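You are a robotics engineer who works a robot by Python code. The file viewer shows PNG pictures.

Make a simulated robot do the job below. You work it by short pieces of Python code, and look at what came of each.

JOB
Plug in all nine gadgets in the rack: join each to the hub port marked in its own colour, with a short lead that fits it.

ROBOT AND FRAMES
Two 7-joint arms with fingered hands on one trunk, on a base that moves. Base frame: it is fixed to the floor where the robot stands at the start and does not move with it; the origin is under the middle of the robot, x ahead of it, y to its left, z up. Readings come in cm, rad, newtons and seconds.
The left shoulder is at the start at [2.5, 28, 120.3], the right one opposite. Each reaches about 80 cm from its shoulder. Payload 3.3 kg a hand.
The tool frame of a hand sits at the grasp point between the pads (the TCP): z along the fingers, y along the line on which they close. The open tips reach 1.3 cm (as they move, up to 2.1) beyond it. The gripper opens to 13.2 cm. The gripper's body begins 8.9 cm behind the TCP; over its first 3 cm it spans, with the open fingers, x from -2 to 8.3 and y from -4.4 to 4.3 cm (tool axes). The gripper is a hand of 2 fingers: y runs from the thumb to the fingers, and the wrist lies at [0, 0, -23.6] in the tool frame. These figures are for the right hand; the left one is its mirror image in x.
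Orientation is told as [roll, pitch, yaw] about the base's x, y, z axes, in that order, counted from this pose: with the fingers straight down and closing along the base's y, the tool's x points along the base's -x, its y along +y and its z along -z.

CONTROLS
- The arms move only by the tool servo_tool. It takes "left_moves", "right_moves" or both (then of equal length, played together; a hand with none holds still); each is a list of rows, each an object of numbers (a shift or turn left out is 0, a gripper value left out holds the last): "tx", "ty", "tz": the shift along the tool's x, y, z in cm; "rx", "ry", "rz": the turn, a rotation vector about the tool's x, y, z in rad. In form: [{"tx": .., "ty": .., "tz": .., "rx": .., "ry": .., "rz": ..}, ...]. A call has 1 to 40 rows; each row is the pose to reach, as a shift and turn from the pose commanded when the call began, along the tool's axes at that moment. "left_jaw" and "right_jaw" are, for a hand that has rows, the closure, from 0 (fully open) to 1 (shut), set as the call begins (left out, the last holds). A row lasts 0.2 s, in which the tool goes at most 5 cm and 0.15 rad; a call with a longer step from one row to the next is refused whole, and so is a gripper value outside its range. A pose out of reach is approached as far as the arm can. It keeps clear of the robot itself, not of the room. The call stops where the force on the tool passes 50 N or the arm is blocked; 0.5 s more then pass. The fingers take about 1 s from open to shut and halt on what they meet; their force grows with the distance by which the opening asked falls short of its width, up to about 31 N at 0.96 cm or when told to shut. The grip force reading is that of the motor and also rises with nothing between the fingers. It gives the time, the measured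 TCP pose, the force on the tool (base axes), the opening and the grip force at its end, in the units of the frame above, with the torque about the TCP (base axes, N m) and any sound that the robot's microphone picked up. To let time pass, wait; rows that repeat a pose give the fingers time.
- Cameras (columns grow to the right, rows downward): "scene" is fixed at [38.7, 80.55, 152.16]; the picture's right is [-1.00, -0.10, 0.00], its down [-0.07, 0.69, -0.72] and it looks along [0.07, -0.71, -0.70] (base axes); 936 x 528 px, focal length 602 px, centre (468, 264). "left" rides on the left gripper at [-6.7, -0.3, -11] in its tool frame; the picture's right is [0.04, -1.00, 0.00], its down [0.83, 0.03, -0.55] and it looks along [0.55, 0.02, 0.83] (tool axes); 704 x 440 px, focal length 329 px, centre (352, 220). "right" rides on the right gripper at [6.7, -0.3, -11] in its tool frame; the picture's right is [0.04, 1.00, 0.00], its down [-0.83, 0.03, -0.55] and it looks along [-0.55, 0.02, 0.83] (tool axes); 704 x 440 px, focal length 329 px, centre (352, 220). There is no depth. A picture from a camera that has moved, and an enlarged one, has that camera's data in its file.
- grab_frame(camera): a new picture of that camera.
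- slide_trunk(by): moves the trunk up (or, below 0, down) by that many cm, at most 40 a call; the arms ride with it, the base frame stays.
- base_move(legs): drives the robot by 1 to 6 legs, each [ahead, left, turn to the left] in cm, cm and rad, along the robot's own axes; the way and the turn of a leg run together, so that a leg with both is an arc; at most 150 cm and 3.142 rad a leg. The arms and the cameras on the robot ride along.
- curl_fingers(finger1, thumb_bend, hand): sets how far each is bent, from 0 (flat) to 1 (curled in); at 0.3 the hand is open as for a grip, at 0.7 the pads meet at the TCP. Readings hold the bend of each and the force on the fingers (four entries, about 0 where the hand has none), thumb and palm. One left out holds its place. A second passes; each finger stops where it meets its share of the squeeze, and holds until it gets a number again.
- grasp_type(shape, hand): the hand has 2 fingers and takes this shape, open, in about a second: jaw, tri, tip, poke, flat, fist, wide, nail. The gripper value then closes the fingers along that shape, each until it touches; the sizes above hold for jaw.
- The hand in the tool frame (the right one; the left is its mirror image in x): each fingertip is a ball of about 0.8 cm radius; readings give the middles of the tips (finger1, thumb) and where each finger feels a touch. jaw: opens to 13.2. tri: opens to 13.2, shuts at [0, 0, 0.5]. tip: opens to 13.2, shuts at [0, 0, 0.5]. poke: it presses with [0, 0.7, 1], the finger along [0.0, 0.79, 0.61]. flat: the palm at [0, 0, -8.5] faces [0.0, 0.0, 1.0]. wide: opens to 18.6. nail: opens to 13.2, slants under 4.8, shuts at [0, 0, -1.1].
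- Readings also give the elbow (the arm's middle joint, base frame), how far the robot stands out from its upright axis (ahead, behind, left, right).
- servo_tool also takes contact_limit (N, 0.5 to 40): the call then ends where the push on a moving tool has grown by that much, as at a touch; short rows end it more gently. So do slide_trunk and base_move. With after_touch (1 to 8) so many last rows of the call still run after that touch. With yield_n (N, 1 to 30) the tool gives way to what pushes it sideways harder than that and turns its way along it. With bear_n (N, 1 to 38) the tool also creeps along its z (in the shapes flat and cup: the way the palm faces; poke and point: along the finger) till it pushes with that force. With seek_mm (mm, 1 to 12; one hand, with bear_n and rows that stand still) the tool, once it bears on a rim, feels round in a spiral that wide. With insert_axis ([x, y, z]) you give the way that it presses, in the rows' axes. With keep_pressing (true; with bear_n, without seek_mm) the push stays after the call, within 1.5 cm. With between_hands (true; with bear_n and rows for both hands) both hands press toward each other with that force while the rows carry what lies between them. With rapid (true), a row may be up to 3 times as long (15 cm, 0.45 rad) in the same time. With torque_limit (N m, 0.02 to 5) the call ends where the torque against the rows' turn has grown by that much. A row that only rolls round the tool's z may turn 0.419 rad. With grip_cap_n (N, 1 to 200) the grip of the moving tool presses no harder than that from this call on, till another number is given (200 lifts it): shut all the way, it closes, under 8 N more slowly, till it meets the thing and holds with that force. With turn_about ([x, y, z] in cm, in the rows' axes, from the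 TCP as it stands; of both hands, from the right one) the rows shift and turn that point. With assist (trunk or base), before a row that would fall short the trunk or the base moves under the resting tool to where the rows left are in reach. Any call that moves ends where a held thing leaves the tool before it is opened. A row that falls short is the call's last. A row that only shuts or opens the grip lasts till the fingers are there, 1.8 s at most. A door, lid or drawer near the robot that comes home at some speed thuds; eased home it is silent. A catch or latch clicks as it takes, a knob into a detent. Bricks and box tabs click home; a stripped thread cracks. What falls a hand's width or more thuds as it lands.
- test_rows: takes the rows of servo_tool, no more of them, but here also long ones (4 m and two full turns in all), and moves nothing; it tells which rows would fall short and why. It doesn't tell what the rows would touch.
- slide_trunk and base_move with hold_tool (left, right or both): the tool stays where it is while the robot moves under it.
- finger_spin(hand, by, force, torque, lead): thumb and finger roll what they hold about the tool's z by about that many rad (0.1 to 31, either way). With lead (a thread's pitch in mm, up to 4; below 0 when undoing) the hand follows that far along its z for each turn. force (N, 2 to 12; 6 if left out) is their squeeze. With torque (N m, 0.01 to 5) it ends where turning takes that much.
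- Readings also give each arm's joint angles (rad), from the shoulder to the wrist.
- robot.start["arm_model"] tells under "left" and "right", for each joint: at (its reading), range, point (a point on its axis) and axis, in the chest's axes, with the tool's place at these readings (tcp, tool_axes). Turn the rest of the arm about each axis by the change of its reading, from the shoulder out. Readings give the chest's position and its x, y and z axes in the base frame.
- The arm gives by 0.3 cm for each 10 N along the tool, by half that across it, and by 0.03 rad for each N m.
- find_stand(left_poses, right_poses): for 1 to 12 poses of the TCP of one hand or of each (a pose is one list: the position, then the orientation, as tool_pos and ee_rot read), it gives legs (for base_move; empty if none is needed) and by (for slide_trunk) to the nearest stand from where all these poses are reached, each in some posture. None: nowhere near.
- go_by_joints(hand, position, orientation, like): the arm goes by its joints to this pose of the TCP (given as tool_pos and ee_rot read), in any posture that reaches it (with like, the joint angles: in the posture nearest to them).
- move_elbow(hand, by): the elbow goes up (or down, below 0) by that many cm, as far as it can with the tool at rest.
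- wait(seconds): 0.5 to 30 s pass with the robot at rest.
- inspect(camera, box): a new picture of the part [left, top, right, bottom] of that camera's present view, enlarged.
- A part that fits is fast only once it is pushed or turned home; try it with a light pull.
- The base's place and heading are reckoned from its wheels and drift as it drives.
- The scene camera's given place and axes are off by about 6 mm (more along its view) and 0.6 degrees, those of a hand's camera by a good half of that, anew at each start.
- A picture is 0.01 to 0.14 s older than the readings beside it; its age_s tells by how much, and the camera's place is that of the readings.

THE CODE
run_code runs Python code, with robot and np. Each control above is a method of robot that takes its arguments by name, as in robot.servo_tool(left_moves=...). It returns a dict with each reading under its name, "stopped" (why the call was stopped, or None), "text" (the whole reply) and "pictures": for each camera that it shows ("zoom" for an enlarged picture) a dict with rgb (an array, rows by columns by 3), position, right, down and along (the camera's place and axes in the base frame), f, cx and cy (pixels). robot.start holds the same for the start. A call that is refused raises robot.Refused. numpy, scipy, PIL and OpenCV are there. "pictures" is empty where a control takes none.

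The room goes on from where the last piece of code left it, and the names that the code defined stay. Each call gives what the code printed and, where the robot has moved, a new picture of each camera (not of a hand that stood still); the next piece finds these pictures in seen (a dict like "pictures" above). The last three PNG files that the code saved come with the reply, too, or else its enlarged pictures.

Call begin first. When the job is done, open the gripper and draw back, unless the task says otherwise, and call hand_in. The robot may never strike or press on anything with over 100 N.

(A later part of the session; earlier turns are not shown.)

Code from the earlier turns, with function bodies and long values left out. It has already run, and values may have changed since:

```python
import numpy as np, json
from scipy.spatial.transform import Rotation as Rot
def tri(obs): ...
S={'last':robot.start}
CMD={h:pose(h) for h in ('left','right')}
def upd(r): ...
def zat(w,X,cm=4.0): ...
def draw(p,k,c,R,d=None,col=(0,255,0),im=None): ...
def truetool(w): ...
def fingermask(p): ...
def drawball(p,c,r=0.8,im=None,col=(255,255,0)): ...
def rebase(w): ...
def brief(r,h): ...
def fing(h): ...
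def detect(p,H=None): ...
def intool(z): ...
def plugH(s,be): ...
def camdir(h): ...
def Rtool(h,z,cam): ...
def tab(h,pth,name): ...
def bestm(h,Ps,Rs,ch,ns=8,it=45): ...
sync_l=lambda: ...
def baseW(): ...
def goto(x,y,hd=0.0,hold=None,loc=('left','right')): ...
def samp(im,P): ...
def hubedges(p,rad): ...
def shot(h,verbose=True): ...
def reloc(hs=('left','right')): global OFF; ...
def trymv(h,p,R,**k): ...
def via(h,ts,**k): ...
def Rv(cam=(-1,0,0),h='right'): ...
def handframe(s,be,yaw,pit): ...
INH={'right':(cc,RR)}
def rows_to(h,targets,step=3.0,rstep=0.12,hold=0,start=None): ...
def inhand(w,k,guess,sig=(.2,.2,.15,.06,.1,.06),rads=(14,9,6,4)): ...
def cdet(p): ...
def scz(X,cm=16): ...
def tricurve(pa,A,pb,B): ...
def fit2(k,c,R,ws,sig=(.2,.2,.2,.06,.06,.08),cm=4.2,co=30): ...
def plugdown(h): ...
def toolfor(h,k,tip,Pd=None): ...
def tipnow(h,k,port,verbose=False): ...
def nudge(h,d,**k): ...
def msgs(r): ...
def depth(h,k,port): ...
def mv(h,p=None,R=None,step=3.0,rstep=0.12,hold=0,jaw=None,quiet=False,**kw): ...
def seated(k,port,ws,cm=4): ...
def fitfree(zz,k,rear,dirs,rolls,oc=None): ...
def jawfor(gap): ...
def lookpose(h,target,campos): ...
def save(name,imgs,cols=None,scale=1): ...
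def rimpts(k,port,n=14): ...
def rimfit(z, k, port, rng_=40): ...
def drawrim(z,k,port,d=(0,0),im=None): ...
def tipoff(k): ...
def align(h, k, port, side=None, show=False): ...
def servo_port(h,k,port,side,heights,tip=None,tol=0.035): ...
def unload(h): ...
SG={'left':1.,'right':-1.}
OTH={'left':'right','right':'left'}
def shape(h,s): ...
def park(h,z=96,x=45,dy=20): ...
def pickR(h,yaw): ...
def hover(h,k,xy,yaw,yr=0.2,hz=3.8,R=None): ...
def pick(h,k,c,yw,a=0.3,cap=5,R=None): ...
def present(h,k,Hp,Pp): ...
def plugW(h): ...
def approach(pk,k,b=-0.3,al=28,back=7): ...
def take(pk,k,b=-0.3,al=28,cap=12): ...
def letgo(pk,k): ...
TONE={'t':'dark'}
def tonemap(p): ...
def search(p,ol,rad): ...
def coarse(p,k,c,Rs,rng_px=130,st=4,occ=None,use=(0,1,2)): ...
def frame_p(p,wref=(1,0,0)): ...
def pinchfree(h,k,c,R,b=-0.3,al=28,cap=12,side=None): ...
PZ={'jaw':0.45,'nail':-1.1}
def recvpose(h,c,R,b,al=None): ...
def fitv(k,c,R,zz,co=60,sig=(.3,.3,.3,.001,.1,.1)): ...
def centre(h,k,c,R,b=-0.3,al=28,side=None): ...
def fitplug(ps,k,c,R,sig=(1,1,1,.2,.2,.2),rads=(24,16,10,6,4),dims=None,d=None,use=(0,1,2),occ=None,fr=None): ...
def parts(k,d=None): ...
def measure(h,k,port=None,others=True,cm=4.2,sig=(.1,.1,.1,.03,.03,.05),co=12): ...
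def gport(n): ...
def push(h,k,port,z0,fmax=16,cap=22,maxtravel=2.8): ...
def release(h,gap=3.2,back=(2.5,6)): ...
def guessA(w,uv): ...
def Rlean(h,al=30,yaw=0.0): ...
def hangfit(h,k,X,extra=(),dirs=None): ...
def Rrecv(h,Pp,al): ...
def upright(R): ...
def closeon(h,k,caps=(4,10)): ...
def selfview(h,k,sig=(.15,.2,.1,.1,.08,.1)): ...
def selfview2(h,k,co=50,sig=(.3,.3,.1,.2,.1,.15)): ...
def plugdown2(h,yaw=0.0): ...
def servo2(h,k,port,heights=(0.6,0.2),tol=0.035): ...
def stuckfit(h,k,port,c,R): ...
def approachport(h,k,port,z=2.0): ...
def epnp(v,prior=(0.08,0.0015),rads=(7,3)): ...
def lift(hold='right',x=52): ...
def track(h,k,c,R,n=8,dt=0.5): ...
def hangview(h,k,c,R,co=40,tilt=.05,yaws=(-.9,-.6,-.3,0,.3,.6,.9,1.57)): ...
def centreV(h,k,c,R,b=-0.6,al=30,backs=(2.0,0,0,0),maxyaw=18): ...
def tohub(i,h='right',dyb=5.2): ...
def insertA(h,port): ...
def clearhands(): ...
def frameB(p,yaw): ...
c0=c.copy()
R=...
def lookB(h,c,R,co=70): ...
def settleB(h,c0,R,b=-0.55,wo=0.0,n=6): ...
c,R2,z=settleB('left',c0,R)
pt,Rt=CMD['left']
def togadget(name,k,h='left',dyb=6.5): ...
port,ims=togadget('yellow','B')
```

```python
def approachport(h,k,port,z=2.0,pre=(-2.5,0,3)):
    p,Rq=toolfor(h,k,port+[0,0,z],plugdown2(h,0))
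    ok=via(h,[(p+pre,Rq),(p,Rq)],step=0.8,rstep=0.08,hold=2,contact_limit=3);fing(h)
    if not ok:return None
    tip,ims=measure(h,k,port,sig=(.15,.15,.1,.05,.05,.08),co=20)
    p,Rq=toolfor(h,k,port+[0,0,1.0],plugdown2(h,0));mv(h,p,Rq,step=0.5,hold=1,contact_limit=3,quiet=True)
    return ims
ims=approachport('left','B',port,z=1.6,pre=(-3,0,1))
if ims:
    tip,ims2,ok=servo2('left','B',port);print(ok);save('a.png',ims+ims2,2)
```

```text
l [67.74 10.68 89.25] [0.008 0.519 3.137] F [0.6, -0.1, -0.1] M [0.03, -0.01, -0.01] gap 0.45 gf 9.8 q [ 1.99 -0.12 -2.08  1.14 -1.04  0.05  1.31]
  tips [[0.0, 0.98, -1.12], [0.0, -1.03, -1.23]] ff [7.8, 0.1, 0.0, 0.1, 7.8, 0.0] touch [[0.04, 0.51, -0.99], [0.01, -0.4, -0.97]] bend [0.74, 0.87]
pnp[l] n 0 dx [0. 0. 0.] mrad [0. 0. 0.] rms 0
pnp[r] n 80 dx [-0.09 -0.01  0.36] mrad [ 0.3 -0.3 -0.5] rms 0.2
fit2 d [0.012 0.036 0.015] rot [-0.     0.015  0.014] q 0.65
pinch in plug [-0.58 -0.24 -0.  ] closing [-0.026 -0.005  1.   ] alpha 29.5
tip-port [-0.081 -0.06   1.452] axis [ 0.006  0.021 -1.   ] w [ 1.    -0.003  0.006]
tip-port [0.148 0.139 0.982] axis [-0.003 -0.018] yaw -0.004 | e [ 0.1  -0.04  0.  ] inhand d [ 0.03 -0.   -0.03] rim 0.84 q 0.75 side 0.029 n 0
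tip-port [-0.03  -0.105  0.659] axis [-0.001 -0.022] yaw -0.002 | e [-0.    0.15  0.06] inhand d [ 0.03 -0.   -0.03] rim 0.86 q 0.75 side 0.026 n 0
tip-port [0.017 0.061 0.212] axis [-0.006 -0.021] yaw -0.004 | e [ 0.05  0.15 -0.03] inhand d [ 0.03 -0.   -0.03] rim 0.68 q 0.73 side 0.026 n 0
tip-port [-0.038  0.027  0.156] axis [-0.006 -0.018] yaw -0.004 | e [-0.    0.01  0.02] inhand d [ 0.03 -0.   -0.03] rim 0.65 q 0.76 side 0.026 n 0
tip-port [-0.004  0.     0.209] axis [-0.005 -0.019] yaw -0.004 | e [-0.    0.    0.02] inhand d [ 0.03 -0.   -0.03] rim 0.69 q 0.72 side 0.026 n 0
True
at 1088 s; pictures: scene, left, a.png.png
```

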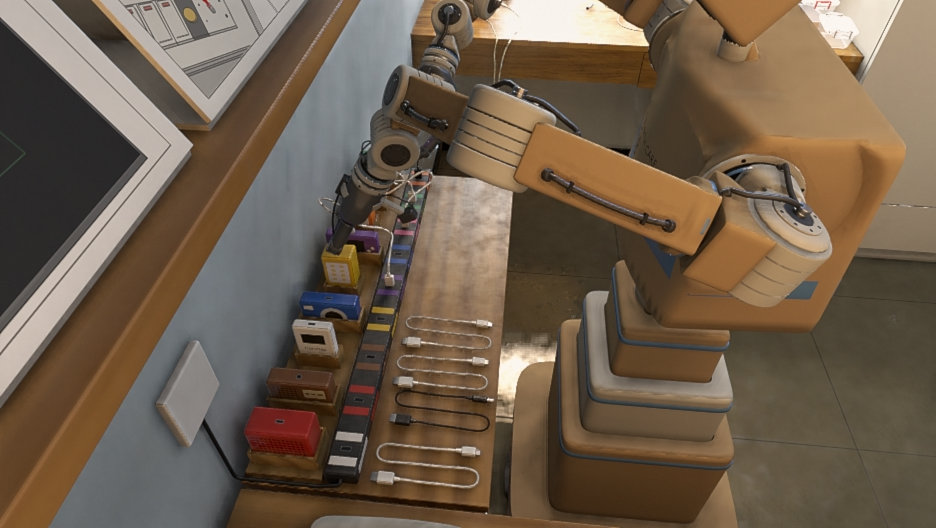

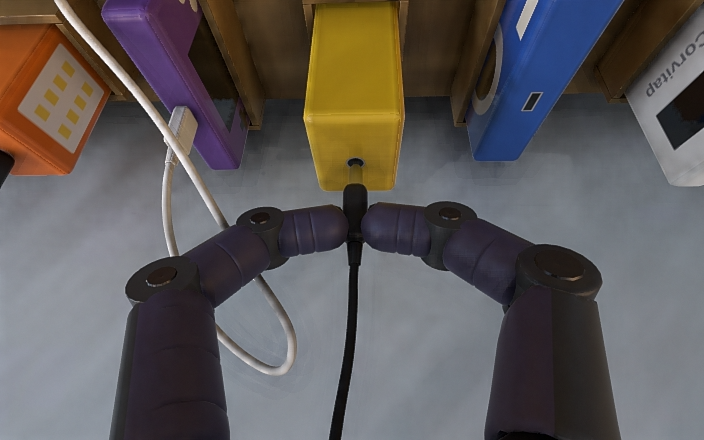

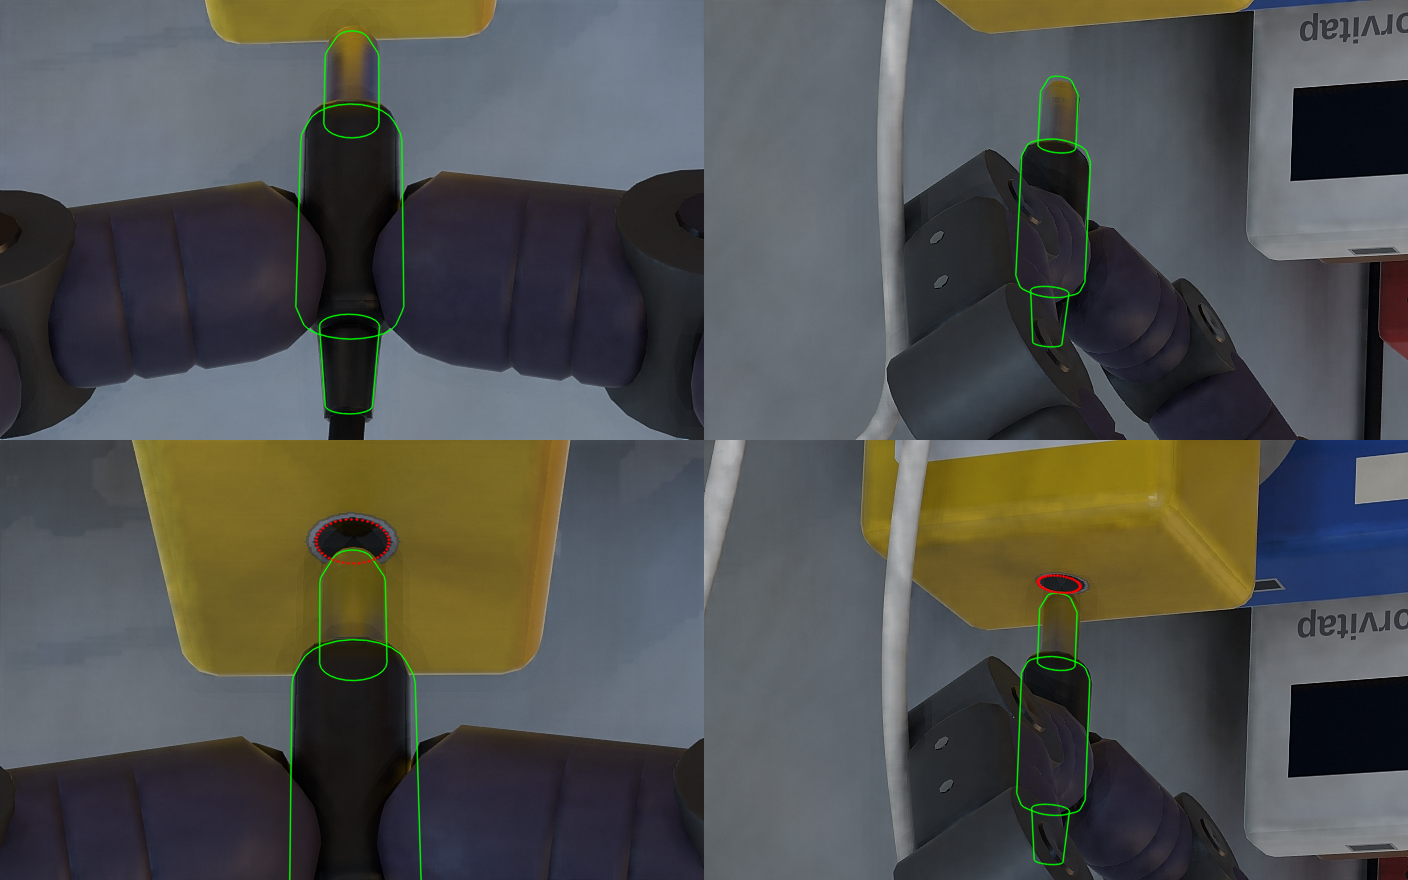

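```python
sn=push('left','B',port,tip[2]-port[2],cap=22,maxtravel=2.2);fing('left')
w1=shot('left',False);w2=shot('right',False)
save('a.png',[zat(w1,port+[0,0,1],4)['rgb'],zat(w2,port+[0,0,1],4)['rgb']])
```

```text
>> ['heard: snap']
push ['-0.10:0.3', '-0.26:2.4', '-0.37:3.8', '-0.56:5.7', '-0.61:8.9', '-0.88:7.8', '-1.13:7.6', '-1.17:13.6'] F [-0.8, 1.7, 13.6] snap True
  tips [[0.02, 1.02, -1.04], [0.0, -1.03, -1.23]] ff [22.1, 0.1, 0.0, 0.0, 23.6, 0.0] touch [[-0.09, 0.41, -0.73], [-0.12, -0.45, -0.57]] bend [0.74, 0.88]
at 1093 s; pictures: scene, left, a.png.png
```

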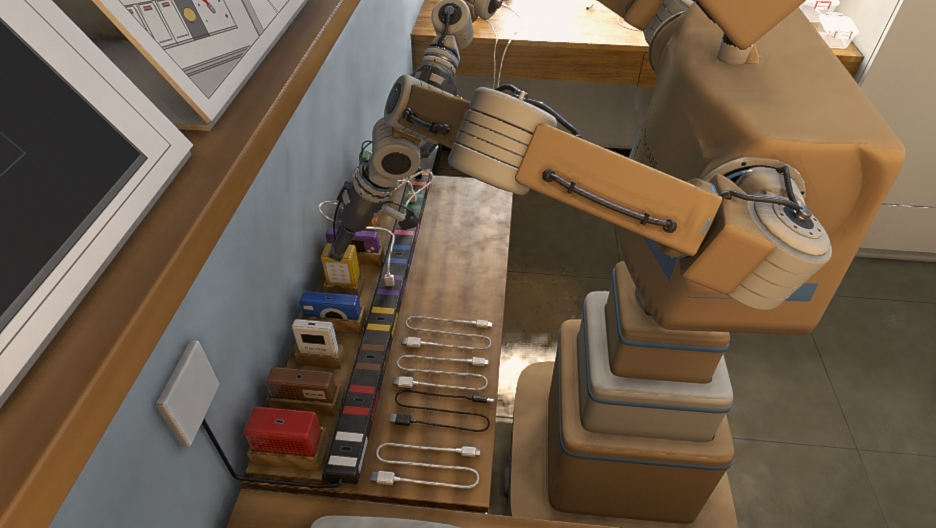

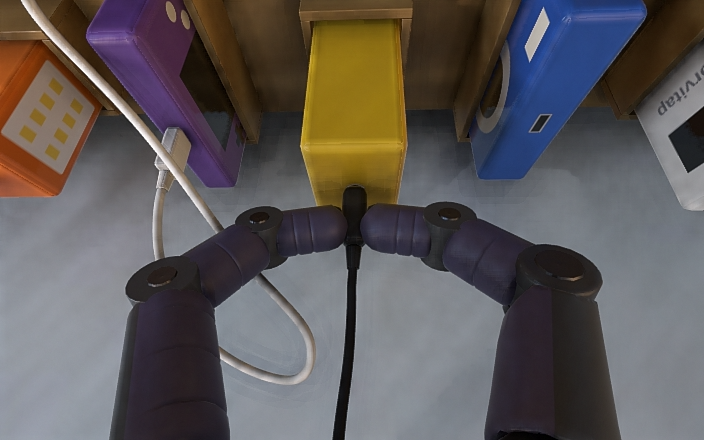

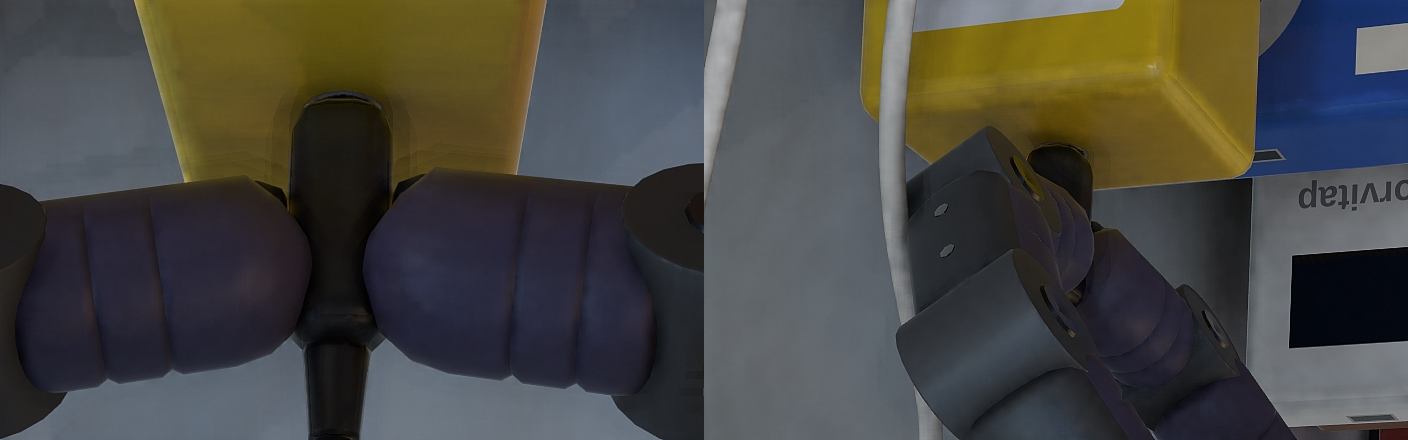

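```python
print(release('left',gap=2.2))
ims=seated('B',port,[shot('left',False),shot('right',False)])
port=tohub(5);save('a.png',ims)
```

```text
unloaded [-1.0, -0.5, 1.3]
l [60.55 11.03 94.  ] [ 0.038  0.517 -3.132] F [-0.3, -0.1, -0.1] M [0.01, -0.04, -0.04] gap 2.24 gf 0.0 q [ 2.17  0.02 -1.94  1.59 -1.17  0.01  1.57]
True
seated gap 0.107 xy [-0.02 -0.04] axis [ 0.    0.02 -1.  ] q 0.77
  tips [[-0.05, 0.94, 0.49], [-0.04, -0.84, 0.41]] ff [11.8, 0.1, 0.1, 0.0, 11.8, 0.1] touch [[0.03, 0.46, 0.54], [-0.03, -0.33, 0.42]] bend [0.69, 0.69]
base [10.331 23.311  0.001]
reloc n 315 d [-0.129  0.306 -0.001] rms 0.2 base [10.211 23.567  0.   ]
True
at 1113 s; pictures: scene, right, left, a.png.png
```

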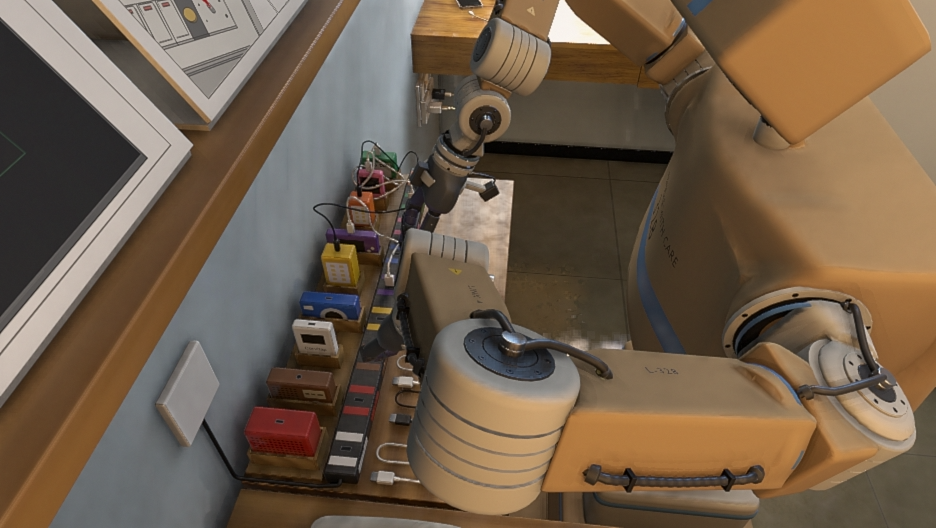

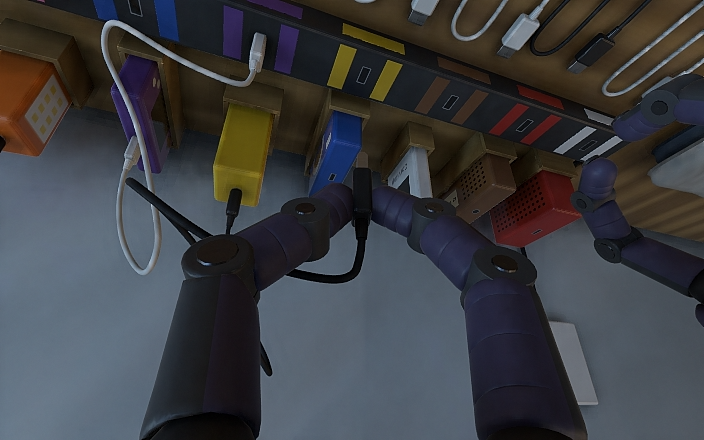

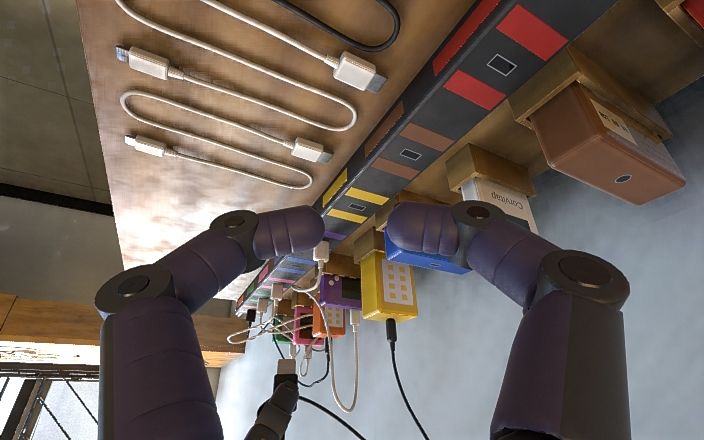

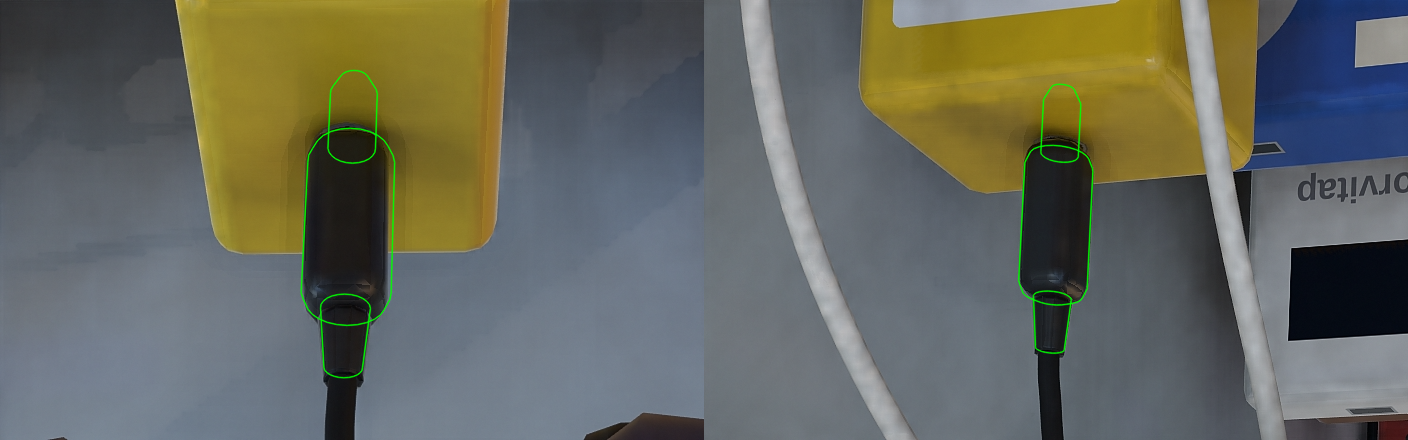

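```python
sn,ims=insertA('right',port);save('a.png',ims,2)
```

```text
r [59.13 18.39 83.3 ] [ 0.013 -0.487  0.005] F [0.3, 0.0, 1.0] M [0.01, -0.02, -0.01] gap 0.44 gf 12.1 q [ 2.   -0.11 -2.14  1.58 -1.   -0.12  1.68]
  tips [[-0.05, 0.94, 0.49], [-0.04, -0.84, 0.41]] ff [12.0, 0.1, 0.0, 0.0, 12.0, 0.0] touch [[-0.03, 0.46, 0.5], [0.03, -0.3, 0.44]] bend [0.69, 0.69]
pnp[r] n 146 dx [ 0.02  0.02 -0.02] mrad [ 0.1  0.7 -0.5] rms 0.17
pnp[l] n 84 dx [ 0.09 -0.02 -0.17] mrad [ 0.   0.  -0.1] rms 0.17
fit2 d [-0.005 -0.007  0.026] rot [-0.029 -0.007  0.015] q 0.73
pinch in plug [-0.27  0.03 -0.13] closing [-0.007 -0.022  1.   ] alpha 28.7
tip-port [-0.042  0.183  1.978] axis [-0.014  0.004 -1.   ] w [-0.999 -0.034  0.014]
tip-port [-0.054  0.048  1.034] axis [-0.008  0.005] yaw -0.001 | e [-0.01 -0.01 -0.  ] inhand d [0.01 0.   0.01] rim 0.88 q 0.92 side 0.022 n 139
tip-port [ 0.03  -0.085  0.647] axis [-0.007  0.005] yaw 0.001 | e [-0.01 -0.    0.01] inhand d [-0.   -0.    0.01] rim 0.74 q 0.88 side 0.018 n 120
tip-port [ 0.041 -0.004  0.184] axis [-0.004  0.001] yaw -0.0 | e [-0.01 -0.01  0.01] inhand d [0.02 0.   0.01] rim 0.64 q 0.83 side 0.017 n 110
tip-port [-0.029  0.065  0.195] axis [-0.005  0.002] yaw 0.003 | e [ 0.02 -0.01 -0.04] inhand d [0.02 0.   0.01] rim 0.59 q 0.81 side 0.017 n 117
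tip-port [-0.017  0.017  0.198] axis [-0.005  0.002] yaw 0.004 | e [-0.01 -0.01  0.  ] inhand d [0.01 0.   0.01] rim 0.65 q 0.81 side 0.017 n 120
  >> ['heard: snap']
push ['-0.03:0.6', '-0.20:2.0', '-0.34:5.5', '-0.53:7.8', '-0.54:10.3', '-0.79:12.7', '-1.03:11.9', '-1.06:14.8'] F [-0.1, -1.0, 14.8] snap True
unloaded [1.6, 1.4, 2.2]
r [52.11 18.41 87.73] [ 0.015 -0.498 -0.034] F [1.1, -0.7, 0.5] M [0.0, -0.02, -0.02] gap 3.28 gf 0.0 q [ 2.12 -0.09 -1.95  1.9  -1.21 -0.13  2.  ]
True
seated gap -0.037 xy [0.02 0.  ] axis [ 0. -0. -1.] q 0.95
at 1137 s; pictures: scene, right, a.png.png
```

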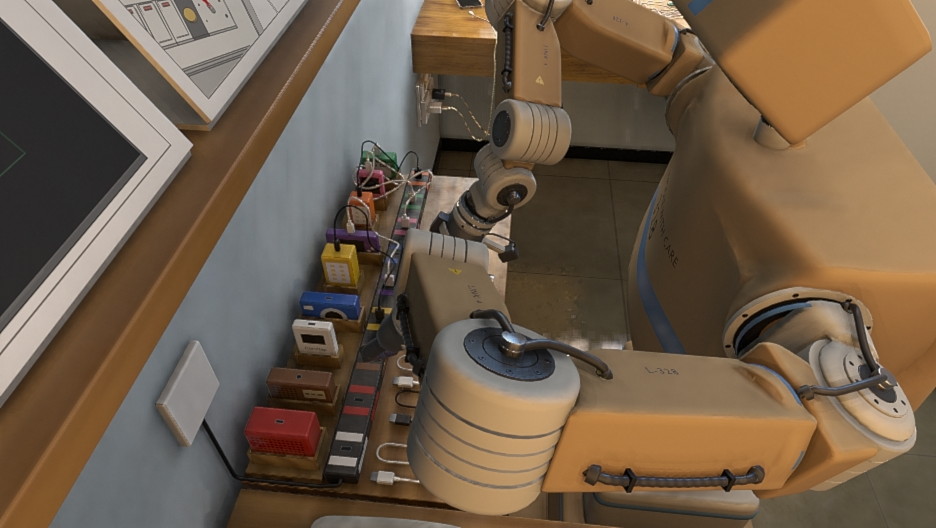

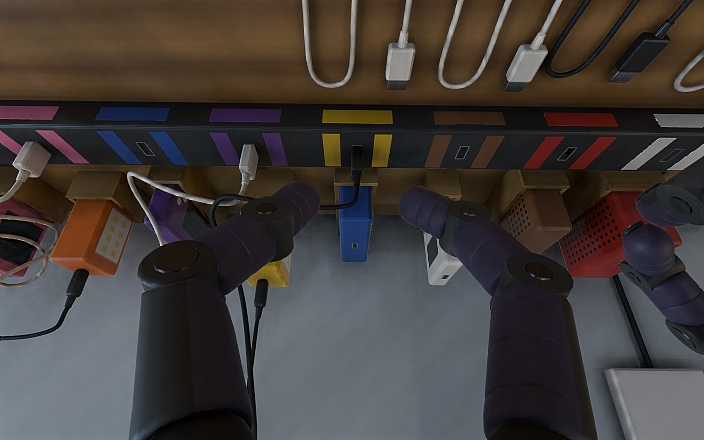

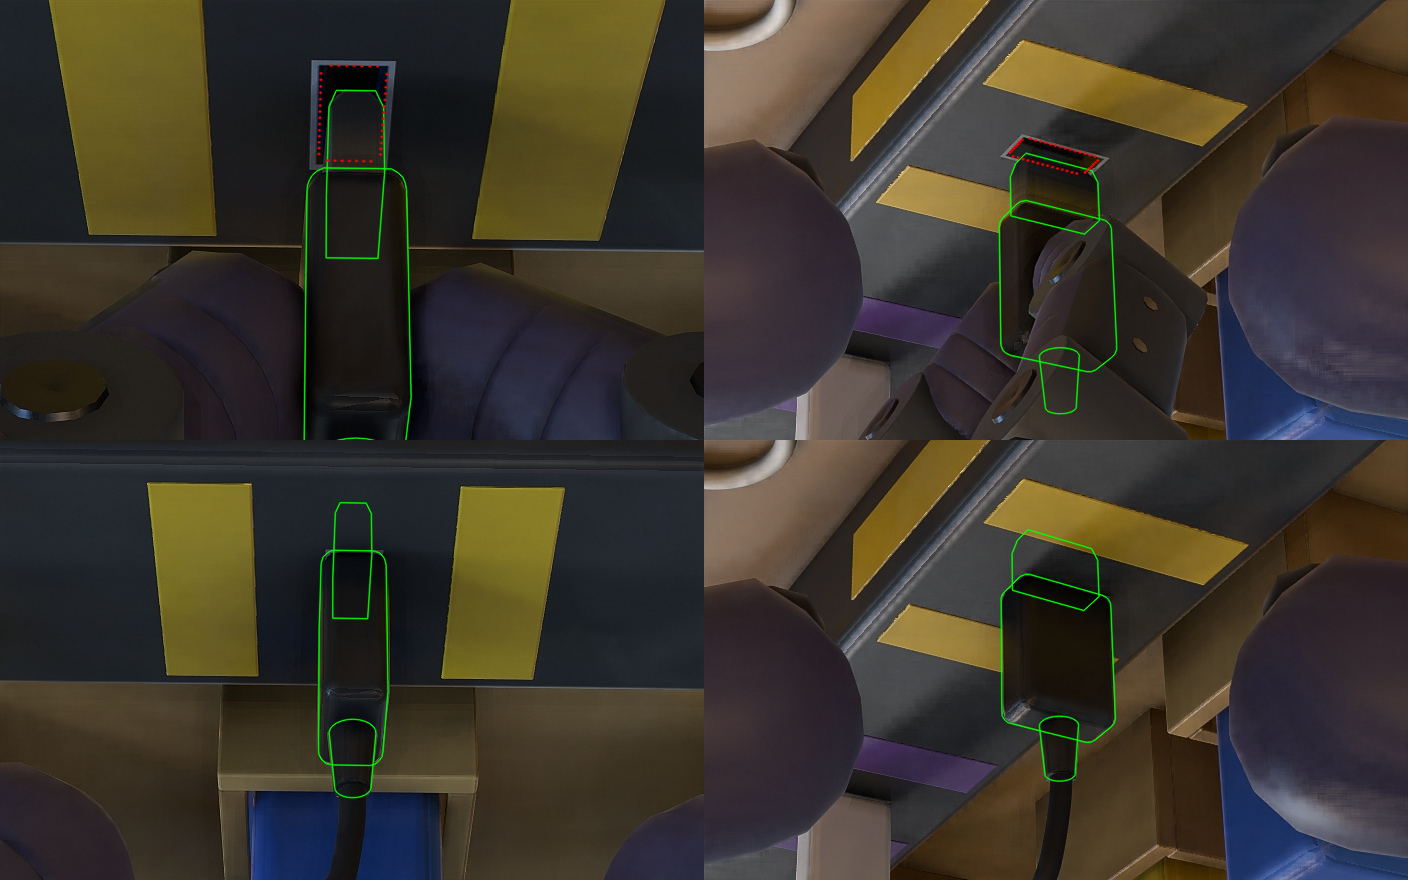

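```python
clearhands();goto(10,15.9)
TONE['t']='white'
res=hover('left','A',[53.75,20.9],0.0);c,yw,im,z=res
ok,ims=pick('left','A',c,yw);print(ok);save('a.png',[im]+ims,2)
if ok:
    ok=present('left','A',[51.3,baseW()[1]+0.8,86.8],handframe(1,45,-0.35,0.15));print(ok)
    if ok: ims2=approach('left','A');save('a.png',ims+ims2,2)
```

```text
True True True True
base [ 9.709 16.062 -0.002]
reloc n 255 d [-0.046 -0.031 -0.   ] rms 0.16 base [ 9.663 16.06  -0.002]
pnp[l] n 91 dx [ 0.07  0.16 -0.1 ] mrad [-0.2 -2.5 -1.3] rms 0.17
rebase [ 0.093 -0.116  0.058] [ 0.001  0.001 -0.001]
A [53.784 20.988 76.54 ] yaw -0.0 q 0.97 score 0.039
A [53.78  20.984 76.539] yaw 0.001 q 0.98 score 0.038
  >> ["stopped in row 9 (left hand): the force on the tool changed by as much as was asked; the commanded pose now lies on the row's line, as far along as th"]
touch z -0.12
  tips [[0.03, 1.32, -1.22], [0.02, -1.46, -1.19]] ff [3.9, 0.0, 0.0, 0.1, 4.1, 0.0] touch [[-0.01, 0.7, -1.18], [0.07, -0.78, -1.14]] bend [0.72, 0.56]
l [54.07 20.91 78.03] [-0.003  0.006  3.141] F [0.3, -0.4, 0.3] M [-0.03, 0.0, 0.04] gap 1.23 gf 5.3 q [ 1.84 -0.18 -2.13  1.14 -1.09  0.43  1.37]
  tips [[0.0, 1.3, -1.11], [0.02, -1.46, -1.19]] ff [3.0, 0.0, 0.1, 0.0, 2.9, 0.0] touch [[0.02, 0.75, -1.0], [0.07, -0.82, -1.01]] bend [0.72, 0.56]
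in hand [-0.35 -0.08 -0.75] rot [0.   0.02 0.01] q 0.97
True
l [51.24 16.74 85.98] [-0.198 -0.769 -1.791] F [0.0, 1.1, 0.2] M [-0.01, 0.01, -0.03] gap 1.21 gf 4.9 q [ 1.59  0.16 -1.58  1.   -1.22  0.72  2.22]
  tips [[0.0, 1.3, -1.11], [0.02, -1.46, -1.19]] ff [2.9, 0.1, 0.0, 0.0, 2.9, 0.0] touch [[0.02, 0.73, -0.87], [0.02, -0.69, -0.99]] bend [0.72, 0.56]
True
r [46.51 13.84 91.96] [ 0.792 -0.196 -0.696] F [0.1, -0.2, -0.6] M [-0.01, -0.03, -0.01] gap 3.12 gf 0.0 q [ 2.11  0.18 -1.86  2.42 -1.05 -0.65  2.82]
pnp[r] n 85 dx [ 0.11 -0.05  0.05] mrad [0.5 0.9 0.3] rms 0.19
pnp[l] n 72 dx [-0.01 -0.09 -0.05] mrad [ 0.5 -1.  -2.2] rms 0.27
rebase [ 0.1    0.227 -0.012] [-0.     0.003 -0.001]
fit2 d [-0.08   0.015 -0.236] rot [ 0.08  -0.046  0.003] q 0.59
at 1166 s; pictures: scene, right, left, a.png.png
```

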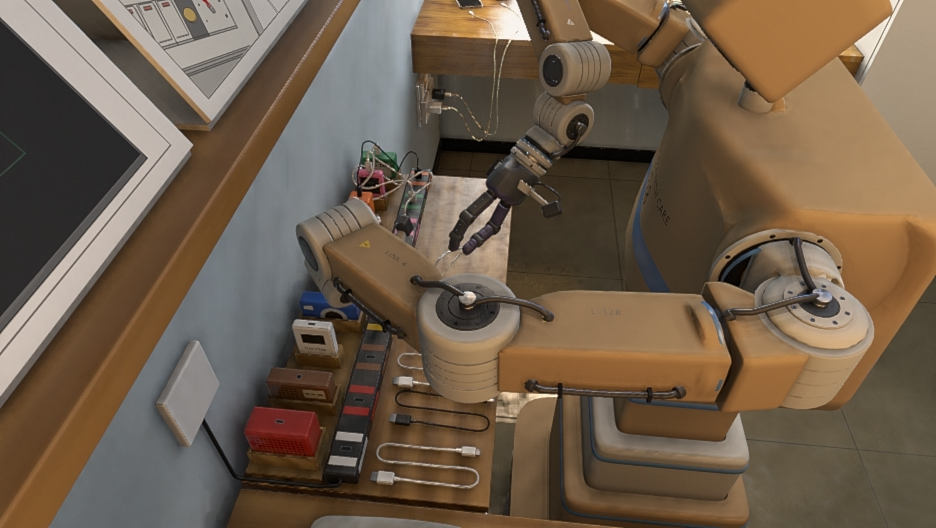

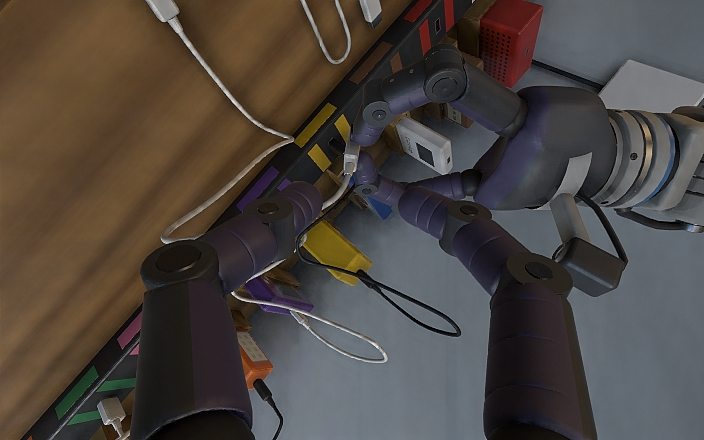

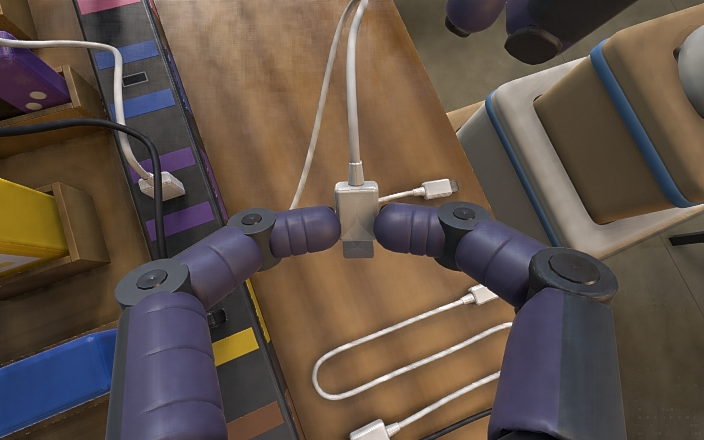

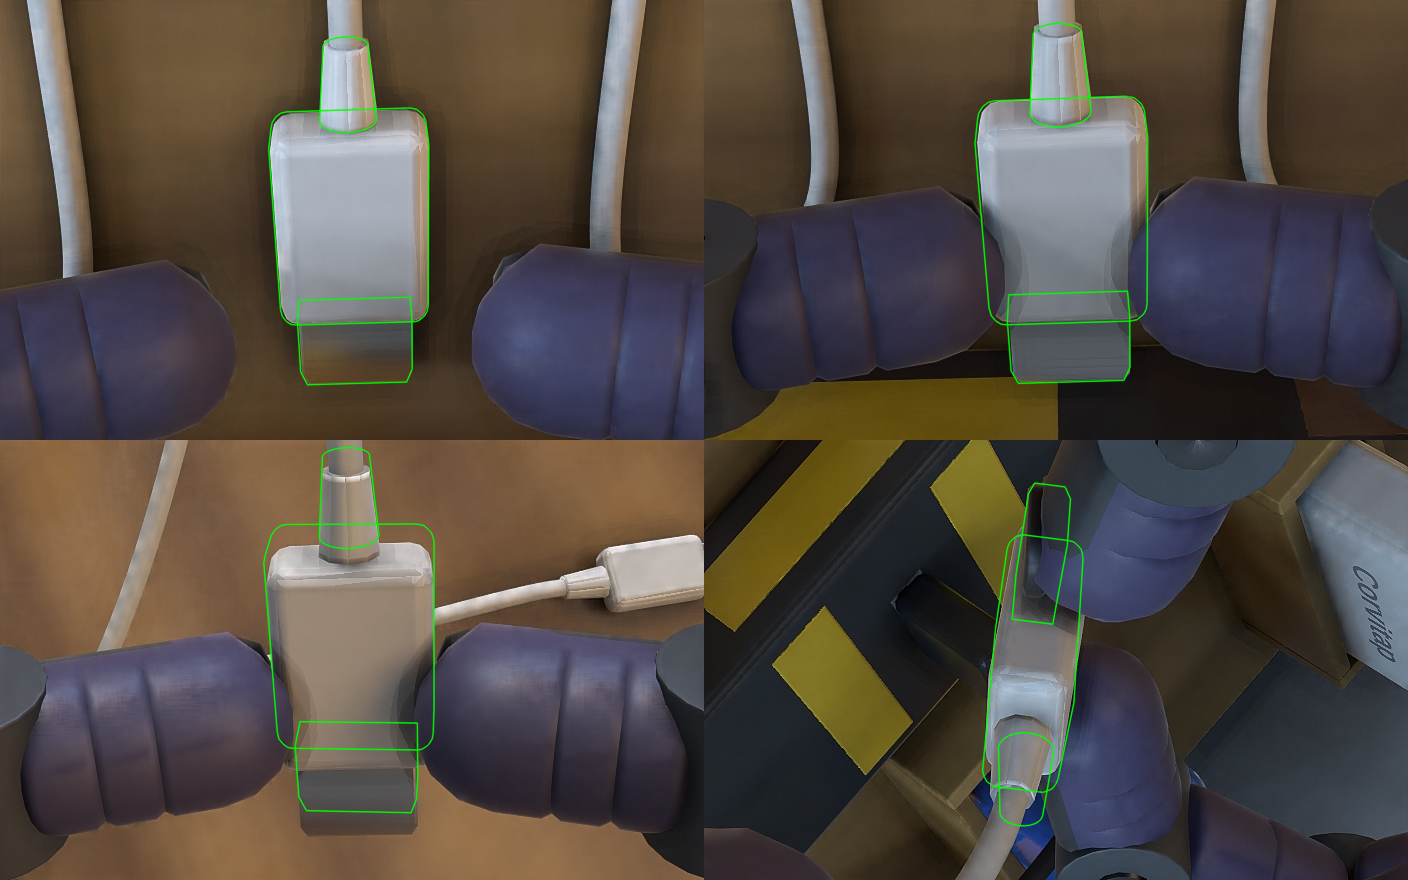

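```python
def refit(pk,k,starts):
    wp=shot(pk,False);w=shot(OTH[pk],False);pt,Rt=truetool(wp);CMD[pk]=(pt,Rt);c,R=plugW(pk);zs=[zat(x,c,4.2) for x in (wp,w)];oc=[fingermask(z) for z in zs];out=[]
    for d,r in starts:
        cc,RR,_,q=fitplug(zs,k,c+R@np.array(d),R@Rot.from_rotvec(r).as_matrix(),sig=(.15,.15,.15,.05,.1,.06),rads=(12,8,5,4),occ=oc);out.append((q,cc,RR));print(d,r,round(q,2))
    q,cc,RR=max(out,key=lambda x:x[0]);INH[pk]=(Rt.T@(cc-pt),Rt.T@RR);print(INH[pk][0]);return [draw(z,k,cc,RR) for z in zs]
ims=refit('left','A',[((.17,0,.08),(-.12,-.03,0)),((.2,0,0),(-.1,-.08,0)),((.1,0,.15),(-.1,0,0))]);save('a.png',ims)
```

```text
(0.17, 0, 0.08) (-0.12, -0.03, 0) 0.85
(0.2, 0, 0) (-0.1, -0.08, 0) 0.84
(0.1, 0, 0.15) (-0.1, 0, 0) 0.85
[-0.251 -0.093 -0.552]
at 1166 s; pictures: a.png.png
```

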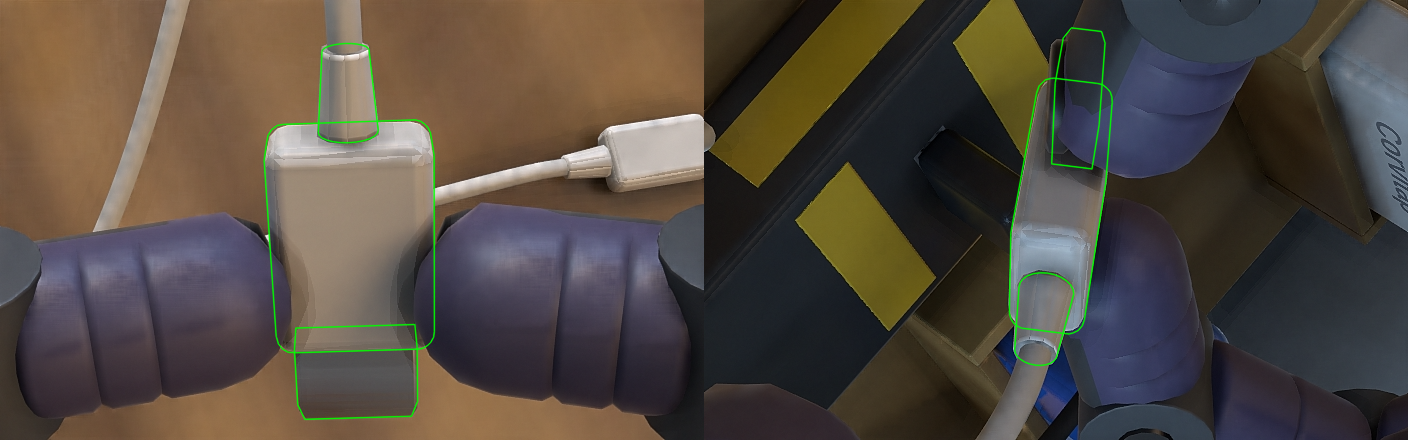

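```python
def lift(hold='right',x=53,dy=10):
    s=-SG[hold];o=OTH[hold];yb=baseW()[1]
    p=np.array([43,yb+s*(dy+0.5),93.])
    ok=via(o,[(CMD[o][0]+[-3,s*4,4],CMD[o][1]),(p,Rlean(o,30,-s*0.5))],step=2.5,quiet=True)
    shape(o,'jaw');mv(o,jaw=jawfor(3.1),hold=1,grip_cap_n=200,quiet=True)
    pr,Rr=CMD[hold]
    ok=ok and via(hold,[(pr+[-1,0,8],Rr),([51,yb+s*2,106],Rr),([52,yb+s*5,119],Rr),([x,yb+s*dy,119],Rr)],step=0.9,hold=1);fing(hold)
    upd(robot.wait(seconds=4));return ok,np.array([x-1.05,yb+s*(dy-5.4),85.4])
ok,ims=take('left','A');print(ok)
if ok:
    ims=letgo('left','A');ok,X=lift();print(ok)
    wl=shot('left');s1=scz(X,12);z1=zat(wl,X,12)
    save('b.png',ims);save('a.png',[z1['rgb'],s1['rgb']])
```

```text
fit2 d [-0.004  0.002  0.007] rot [0.024 0.002 0.003] q 0.82
r [50.94 16.38 87.1 ] [ 0.891 -0.152 -0.746] F [0.1, -0.1, 1.6] M [0.03, 0.02, 0.02] gap 0.37 gf 12.5 q [ 1.81  0.25 -1.93  2.2  -0.78 -0.86  2.39]
  tips [[0.0, 0.83, 0.48], [-0.05, -1.1, 0.39]] ff [11.7, 0.0, 0.0, 0.1, 10.6, 0.0] touch [[-0.11, 0.45, 0.7], [0.0, -0.46, 0.48]] bend [0.7, 0.68]
True
  tips [[0.0, 0.83, 0.48], [-0.05, -1.1, 0.39]] ff [11.0, 0.0, 0.0, 0.1, 11.0, 0.1] touch [[0.0, 0.26, 0.45], [0.02, -0.51, 0.4]] bend [0.7, 0.68]
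pnp[r] n 89 dx [-0.04 -0.09  0.02] mrad [0.6 0.  0.1] rms 0.19
pnp[l] n 78 dx [-0.05 -0.08 -0.05] mrad [ 0.5 -0.7 -0.4] rms 0.19
fit2 d [-0.    -0.04  -0.078] rot [ 0.001  0.038 -0.009] q 0.68
pinch in plug [-0.3   0.04  0.07] closing [-0.038  0.001  0.999] alpha 27.6
r [ 53.03  25.84 119.11] [ 0.894 -0.146 -0.747] F [-0.2, -0.2, -0.1] M [-0.02, -0.01, 0.01] gap 0.34 gf 11.4 q [ 2.51  0.   -1.53  1.49 -1.08  0.14  2.45]
  tips [[0.0, 0.83, 0.48], [-0.05, -1.1, 0.39]] ff [10.8, 0.0, 0.0, 0.1, 10.8, 0.1] touch [[-0.02, 0.3, 0.47], [-0.02, -0.49, 0.41]] bend [0.7, 0.68]
True
pnp[l] n 166 dx [-0.03 -0.01 -0.04] mrad [ 1.7 -0.4 -0. ] rms 0.23
at 1205 s; pictures: scene, right, left, b.png.png, a.png.png
```

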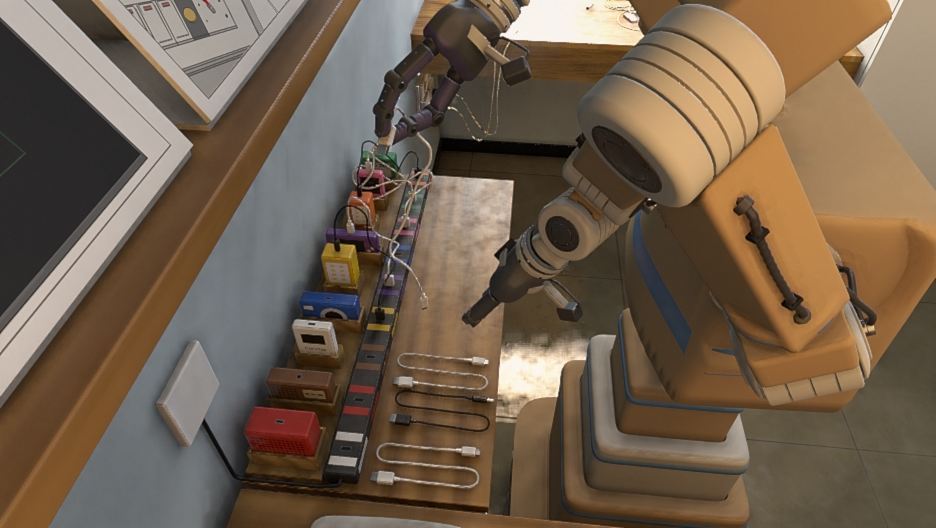

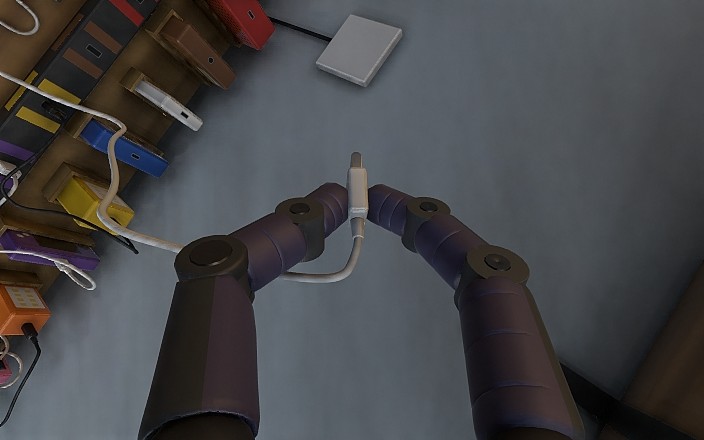

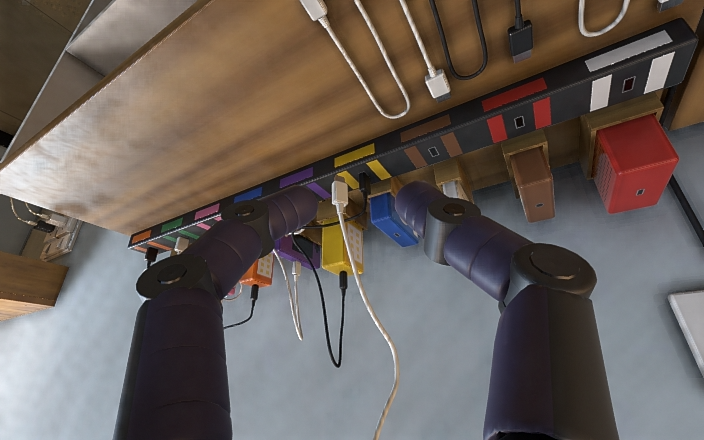

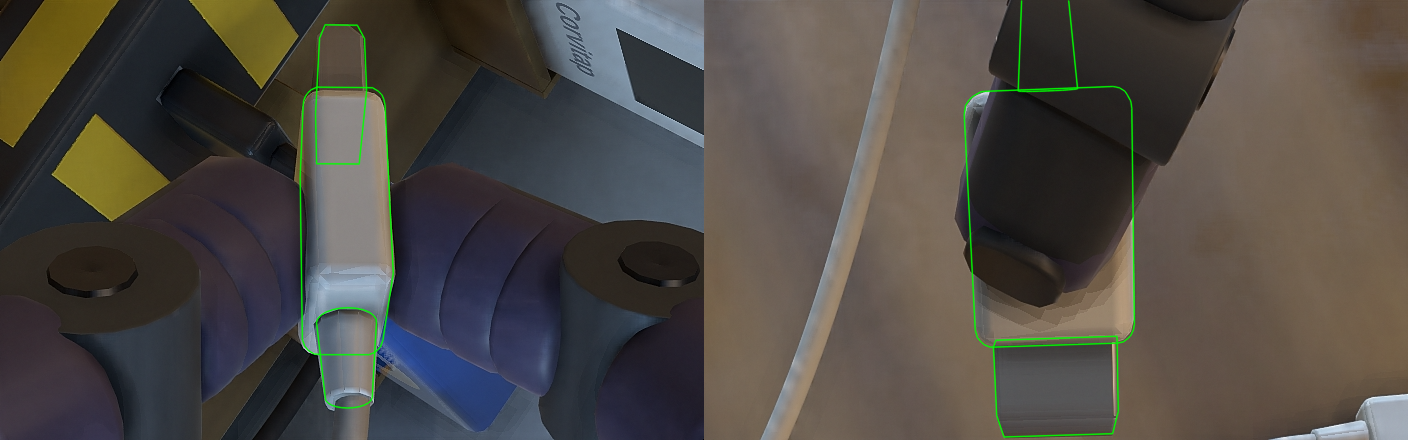

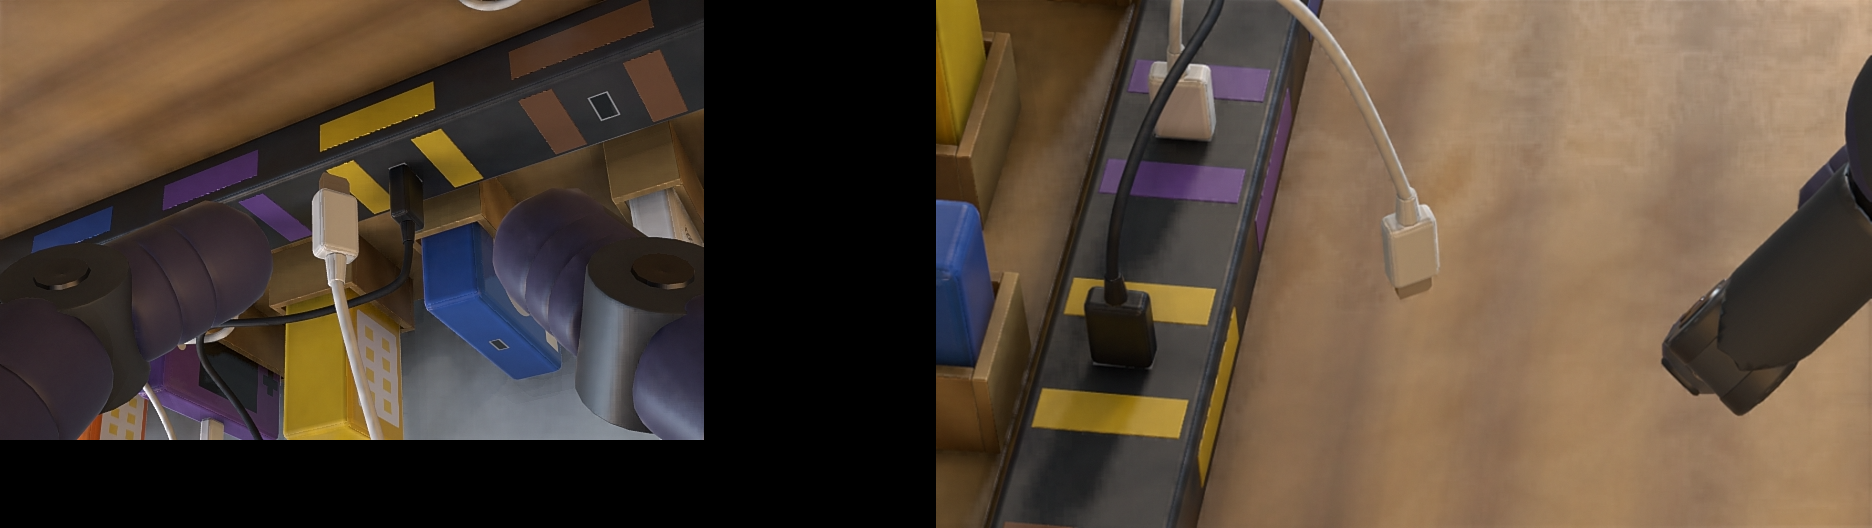

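```python
X,e=tri([(z1,335,222),(s1,1411-936,245)]);print(X,e)
c,R,ims=hangfit('left','C',X);save('a.png',ims)
def reachyaws(h,c,b=-0.6):
    for yw_ in (45,35,25,15,0,-90,-120,-135):
        Rq=Rlean(h,30,np.radians(yw_*SG[h]));t=robot.test_rows(**{h+'_moves':rows_to(h,[(c+[0,0,0.6]-0.45*Rq[:,2],Rq)],step=8,rstep=0.25)})['text'];print(yw_,'ok' if 'short' not in t else 'no',end='; ')
reachyaws('left',c)
```

```text
[51.876 20.118 85.376] [0.058, 0.058]
0.94 [51.87 20.17 85.48] p [ 0.   -0.02 -1.  ] w [ 0.86  0.51 -0.01]
0.93 [51.87 20.18 85.49] p [ 0.   -0.02 -1.  ] w [ 0.88  0.47 -0.01]
0.92 [51.87 20.17 85.48] p [ 0.   -0.02 -1.  ] w [ 0.87  0.5  -0.01]
0.92 [51.87 20.17 85.49] p [ 0.   -0.02 -1.  ] w [ 0.83  0.56 -0.01]
45 no; 35 no; 25 no; 15 no; 0 no; -90 ok; -120 ok; -135 ok;
at 1205 s; pictures: scene, a.png.png
```

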